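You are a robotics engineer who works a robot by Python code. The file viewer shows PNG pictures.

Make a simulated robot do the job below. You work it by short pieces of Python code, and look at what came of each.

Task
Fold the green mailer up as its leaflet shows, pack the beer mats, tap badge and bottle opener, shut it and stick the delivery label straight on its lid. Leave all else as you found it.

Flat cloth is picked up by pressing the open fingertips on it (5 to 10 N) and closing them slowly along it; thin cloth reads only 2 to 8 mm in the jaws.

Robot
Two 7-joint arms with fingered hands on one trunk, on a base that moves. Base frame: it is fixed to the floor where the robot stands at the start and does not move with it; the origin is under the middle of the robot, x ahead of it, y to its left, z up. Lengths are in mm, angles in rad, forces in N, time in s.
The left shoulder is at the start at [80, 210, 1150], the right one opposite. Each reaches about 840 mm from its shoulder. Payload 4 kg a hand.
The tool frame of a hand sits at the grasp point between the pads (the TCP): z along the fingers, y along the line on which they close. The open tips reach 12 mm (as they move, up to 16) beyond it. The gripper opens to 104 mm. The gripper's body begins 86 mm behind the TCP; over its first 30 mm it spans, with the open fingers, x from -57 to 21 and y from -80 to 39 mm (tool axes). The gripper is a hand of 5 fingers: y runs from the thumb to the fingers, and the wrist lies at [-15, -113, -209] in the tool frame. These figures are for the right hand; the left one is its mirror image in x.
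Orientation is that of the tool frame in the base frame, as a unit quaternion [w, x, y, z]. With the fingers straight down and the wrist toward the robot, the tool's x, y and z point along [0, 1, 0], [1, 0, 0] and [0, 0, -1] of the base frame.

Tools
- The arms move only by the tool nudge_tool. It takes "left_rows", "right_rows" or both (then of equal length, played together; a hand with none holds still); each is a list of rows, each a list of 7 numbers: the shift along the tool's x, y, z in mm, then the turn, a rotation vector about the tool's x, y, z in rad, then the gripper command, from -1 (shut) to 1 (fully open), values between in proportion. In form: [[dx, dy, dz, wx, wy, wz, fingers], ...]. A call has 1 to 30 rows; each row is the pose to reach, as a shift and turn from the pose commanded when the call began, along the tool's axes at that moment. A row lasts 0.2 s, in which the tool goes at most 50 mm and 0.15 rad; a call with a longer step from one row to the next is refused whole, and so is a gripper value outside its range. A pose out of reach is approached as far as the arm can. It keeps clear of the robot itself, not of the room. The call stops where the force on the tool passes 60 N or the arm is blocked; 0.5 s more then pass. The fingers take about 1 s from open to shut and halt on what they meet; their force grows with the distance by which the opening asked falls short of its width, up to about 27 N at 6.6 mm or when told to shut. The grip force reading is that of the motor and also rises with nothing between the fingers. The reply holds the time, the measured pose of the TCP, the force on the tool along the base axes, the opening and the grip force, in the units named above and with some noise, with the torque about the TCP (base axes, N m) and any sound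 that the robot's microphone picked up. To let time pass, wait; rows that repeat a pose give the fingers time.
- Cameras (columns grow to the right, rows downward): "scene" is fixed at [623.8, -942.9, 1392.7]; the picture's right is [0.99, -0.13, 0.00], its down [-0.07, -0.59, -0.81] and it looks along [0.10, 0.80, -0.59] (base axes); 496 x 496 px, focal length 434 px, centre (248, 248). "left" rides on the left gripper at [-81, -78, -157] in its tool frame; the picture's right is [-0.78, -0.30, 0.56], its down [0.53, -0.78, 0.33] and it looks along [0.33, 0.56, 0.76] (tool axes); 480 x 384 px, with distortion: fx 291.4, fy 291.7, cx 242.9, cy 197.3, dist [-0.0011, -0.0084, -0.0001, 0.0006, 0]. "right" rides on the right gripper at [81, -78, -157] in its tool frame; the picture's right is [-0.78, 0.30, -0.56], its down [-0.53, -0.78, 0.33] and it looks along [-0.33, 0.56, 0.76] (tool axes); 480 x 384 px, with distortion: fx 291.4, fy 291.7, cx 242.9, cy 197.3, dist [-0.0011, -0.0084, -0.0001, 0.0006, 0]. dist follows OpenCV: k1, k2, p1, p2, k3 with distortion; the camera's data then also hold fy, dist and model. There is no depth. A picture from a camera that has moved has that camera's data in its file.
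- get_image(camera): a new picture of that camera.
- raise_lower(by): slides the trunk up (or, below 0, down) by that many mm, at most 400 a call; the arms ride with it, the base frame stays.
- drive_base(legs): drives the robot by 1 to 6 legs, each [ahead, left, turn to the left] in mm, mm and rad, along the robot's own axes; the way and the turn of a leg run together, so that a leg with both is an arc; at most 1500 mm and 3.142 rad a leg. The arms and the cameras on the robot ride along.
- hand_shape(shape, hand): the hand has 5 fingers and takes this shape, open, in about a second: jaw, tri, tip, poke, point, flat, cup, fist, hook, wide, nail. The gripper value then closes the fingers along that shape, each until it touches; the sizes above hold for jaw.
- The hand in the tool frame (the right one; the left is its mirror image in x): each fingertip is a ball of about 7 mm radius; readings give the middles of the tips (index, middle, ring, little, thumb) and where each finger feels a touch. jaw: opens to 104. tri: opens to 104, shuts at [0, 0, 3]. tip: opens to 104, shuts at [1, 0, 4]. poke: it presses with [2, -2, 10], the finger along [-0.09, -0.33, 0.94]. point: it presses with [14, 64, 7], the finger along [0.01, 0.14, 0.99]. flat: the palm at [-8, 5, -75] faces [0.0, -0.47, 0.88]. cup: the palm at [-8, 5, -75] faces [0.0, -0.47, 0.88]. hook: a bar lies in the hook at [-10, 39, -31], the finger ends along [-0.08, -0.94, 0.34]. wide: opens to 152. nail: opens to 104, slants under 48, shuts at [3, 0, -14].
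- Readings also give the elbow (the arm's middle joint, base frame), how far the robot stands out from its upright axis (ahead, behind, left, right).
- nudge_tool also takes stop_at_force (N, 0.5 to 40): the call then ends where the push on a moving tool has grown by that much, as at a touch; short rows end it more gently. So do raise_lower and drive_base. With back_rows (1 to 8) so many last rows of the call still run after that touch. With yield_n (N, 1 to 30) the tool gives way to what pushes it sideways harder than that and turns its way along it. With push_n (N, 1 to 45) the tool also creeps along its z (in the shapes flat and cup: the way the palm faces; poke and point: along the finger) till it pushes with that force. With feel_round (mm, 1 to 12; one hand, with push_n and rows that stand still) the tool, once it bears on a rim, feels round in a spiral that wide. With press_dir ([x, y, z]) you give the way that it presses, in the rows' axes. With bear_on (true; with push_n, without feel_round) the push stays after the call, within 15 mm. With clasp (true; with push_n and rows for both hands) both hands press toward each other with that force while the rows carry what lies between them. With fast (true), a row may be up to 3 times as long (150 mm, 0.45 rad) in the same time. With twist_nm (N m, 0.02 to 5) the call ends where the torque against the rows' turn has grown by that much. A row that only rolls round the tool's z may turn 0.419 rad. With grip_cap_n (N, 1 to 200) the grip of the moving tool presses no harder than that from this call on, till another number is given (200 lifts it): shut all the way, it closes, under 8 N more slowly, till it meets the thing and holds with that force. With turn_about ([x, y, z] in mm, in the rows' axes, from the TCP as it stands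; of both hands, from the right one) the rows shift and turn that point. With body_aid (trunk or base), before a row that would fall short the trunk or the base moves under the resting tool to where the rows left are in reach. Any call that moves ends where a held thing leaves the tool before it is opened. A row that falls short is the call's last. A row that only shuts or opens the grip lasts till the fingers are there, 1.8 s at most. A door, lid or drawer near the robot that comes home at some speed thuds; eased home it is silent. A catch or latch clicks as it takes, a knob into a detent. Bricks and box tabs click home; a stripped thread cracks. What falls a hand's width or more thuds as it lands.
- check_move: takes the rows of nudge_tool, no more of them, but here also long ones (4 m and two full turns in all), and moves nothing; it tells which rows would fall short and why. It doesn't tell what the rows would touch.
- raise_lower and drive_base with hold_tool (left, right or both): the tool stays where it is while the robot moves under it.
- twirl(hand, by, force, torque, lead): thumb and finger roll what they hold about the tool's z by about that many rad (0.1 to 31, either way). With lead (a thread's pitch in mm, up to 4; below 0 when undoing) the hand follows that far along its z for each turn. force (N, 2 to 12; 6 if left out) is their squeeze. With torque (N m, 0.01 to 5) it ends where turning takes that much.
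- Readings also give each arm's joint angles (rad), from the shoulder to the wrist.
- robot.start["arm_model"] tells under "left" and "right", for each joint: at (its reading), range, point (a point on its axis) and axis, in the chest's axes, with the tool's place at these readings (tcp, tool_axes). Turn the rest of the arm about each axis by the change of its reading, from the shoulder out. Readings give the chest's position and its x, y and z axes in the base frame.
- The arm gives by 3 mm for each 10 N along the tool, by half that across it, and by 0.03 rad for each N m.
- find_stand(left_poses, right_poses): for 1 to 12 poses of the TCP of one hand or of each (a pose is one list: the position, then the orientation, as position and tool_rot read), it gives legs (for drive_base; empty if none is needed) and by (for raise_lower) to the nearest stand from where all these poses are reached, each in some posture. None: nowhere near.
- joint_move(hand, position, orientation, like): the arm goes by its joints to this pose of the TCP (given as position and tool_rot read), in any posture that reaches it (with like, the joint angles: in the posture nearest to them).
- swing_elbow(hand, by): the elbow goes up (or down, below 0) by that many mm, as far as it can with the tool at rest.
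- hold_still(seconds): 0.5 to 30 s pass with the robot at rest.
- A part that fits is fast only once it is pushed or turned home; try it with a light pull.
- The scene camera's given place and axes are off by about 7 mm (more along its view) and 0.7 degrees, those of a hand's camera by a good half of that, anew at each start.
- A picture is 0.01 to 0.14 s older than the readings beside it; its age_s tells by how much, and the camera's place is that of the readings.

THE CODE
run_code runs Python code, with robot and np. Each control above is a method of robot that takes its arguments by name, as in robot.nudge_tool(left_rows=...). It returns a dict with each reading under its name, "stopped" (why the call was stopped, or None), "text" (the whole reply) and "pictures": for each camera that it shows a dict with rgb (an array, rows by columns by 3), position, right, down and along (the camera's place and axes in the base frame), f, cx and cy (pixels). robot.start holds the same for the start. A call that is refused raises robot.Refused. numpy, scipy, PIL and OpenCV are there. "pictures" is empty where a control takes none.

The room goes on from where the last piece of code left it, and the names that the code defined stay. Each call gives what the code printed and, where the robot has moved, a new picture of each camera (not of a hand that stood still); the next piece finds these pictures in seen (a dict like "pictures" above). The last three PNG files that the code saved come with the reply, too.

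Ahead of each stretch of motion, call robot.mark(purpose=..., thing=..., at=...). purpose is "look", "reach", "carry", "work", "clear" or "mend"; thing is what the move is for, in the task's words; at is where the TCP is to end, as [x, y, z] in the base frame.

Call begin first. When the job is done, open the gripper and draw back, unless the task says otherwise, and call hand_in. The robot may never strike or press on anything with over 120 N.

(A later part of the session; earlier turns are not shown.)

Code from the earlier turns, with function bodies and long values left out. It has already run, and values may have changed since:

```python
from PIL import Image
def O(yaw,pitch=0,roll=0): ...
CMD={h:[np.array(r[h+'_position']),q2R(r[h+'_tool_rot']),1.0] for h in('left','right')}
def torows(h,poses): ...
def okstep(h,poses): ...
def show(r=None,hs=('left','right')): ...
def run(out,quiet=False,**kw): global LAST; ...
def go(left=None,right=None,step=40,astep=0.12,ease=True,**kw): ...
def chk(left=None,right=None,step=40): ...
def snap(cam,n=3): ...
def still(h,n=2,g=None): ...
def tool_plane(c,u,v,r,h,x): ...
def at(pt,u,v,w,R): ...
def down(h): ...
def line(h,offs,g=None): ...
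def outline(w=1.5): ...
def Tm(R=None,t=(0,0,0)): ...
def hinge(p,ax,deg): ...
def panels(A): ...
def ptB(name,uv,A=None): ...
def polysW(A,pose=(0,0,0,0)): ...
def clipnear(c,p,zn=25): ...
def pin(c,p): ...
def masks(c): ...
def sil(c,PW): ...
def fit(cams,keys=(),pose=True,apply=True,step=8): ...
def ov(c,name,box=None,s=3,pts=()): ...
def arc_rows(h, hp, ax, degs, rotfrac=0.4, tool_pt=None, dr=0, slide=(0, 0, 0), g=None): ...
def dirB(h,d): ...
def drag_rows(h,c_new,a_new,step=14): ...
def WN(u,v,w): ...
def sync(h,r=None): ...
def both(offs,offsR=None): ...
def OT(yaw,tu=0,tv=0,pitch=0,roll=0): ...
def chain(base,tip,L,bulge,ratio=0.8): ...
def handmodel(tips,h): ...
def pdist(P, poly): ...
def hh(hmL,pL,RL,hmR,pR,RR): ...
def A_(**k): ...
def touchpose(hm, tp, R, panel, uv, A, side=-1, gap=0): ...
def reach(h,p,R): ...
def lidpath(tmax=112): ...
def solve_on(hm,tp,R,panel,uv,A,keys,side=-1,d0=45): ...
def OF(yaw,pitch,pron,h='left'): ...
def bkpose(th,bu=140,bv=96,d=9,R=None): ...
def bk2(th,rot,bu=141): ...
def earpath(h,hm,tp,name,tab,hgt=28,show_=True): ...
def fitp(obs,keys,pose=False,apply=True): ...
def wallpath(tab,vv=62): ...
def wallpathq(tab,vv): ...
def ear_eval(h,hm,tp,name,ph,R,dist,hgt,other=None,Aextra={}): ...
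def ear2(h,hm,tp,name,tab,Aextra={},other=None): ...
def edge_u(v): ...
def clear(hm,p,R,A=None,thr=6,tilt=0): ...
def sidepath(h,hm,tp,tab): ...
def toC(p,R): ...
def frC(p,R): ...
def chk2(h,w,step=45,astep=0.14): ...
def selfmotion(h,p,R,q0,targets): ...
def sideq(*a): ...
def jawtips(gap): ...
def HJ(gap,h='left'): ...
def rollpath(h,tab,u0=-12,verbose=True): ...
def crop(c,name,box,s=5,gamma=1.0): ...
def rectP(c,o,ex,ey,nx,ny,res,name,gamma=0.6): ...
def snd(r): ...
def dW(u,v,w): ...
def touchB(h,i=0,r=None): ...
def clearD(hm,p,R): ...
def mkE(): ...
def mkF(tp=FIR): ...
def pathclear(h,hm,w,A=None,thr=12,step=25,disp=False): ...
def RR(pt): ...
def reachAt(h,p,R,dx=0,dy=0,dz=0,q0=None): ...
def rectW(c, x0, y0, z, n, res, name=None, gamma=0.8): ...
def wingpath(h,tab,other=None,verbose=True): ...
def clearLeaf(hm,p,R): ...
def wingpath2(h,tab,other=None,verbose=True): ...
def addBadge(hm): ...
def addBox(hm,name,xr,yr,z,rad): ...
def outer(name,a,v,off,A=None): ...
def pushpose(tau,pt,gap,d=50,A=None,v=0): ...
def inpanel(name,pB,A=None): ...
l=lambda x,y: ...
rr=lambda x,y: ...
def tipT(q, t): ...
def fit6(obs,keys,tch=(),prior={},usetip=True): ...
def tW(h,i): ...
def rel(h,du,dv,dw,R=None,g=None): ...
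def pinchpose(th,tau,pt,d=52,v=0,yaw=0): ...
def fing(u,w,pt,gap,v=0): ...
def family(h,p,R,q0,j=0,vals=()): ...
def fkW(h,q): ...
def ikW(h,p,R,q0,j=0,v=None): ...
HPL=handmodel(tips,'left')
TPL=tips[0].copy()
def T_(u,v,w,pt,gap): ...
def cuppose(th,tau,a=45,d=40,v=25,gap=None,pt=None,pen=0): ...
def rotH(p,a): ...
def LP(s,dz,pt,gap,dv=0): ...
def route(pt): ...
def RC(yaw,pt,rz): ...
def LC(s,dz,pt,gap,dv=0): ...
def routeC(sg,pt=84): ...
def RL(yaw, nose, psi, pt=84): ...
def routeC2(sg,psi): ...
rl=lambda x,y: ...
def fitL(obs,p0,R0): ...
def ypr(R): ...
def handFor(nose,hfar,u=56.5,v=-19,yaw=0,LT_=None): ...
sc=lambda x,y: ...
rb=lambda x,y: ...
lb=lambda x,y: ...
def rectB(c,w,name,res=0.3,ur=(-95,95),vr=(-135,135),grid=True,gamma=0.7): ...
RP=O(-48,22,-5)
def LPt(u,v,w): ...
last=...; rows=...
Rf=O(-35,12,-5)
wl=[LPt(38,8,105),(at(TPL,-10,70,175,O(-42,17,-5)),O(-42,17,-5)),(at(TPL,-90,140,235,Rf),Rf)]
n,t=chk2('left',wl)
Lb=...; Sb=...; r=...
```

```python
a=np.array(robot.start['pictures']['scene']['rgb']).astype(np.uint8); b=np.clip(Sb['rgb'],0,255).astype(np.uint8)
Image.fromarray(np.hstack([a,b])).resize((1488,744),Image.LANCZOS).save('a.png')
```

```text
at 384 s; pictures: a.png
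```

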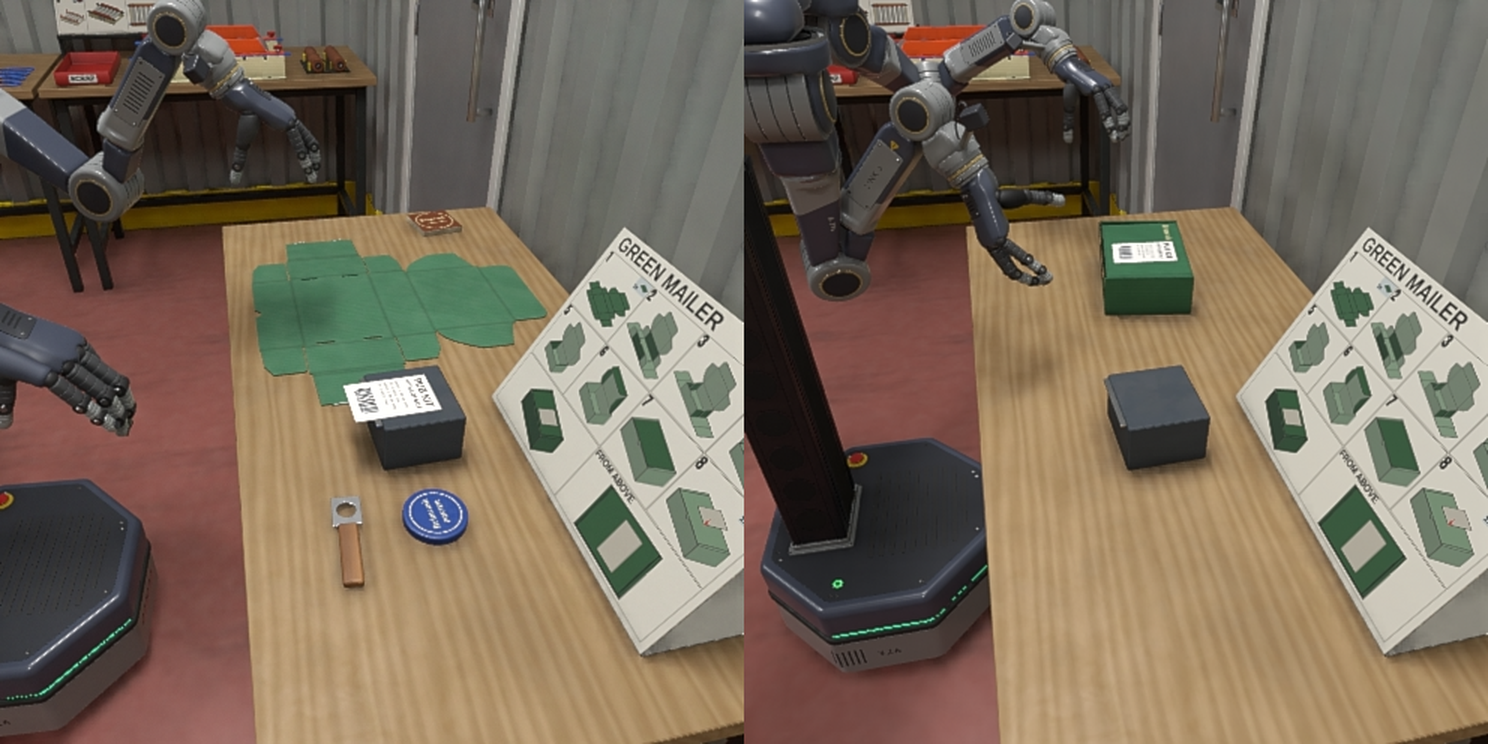

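Request:
hand_in()

```text
Handed in.
```

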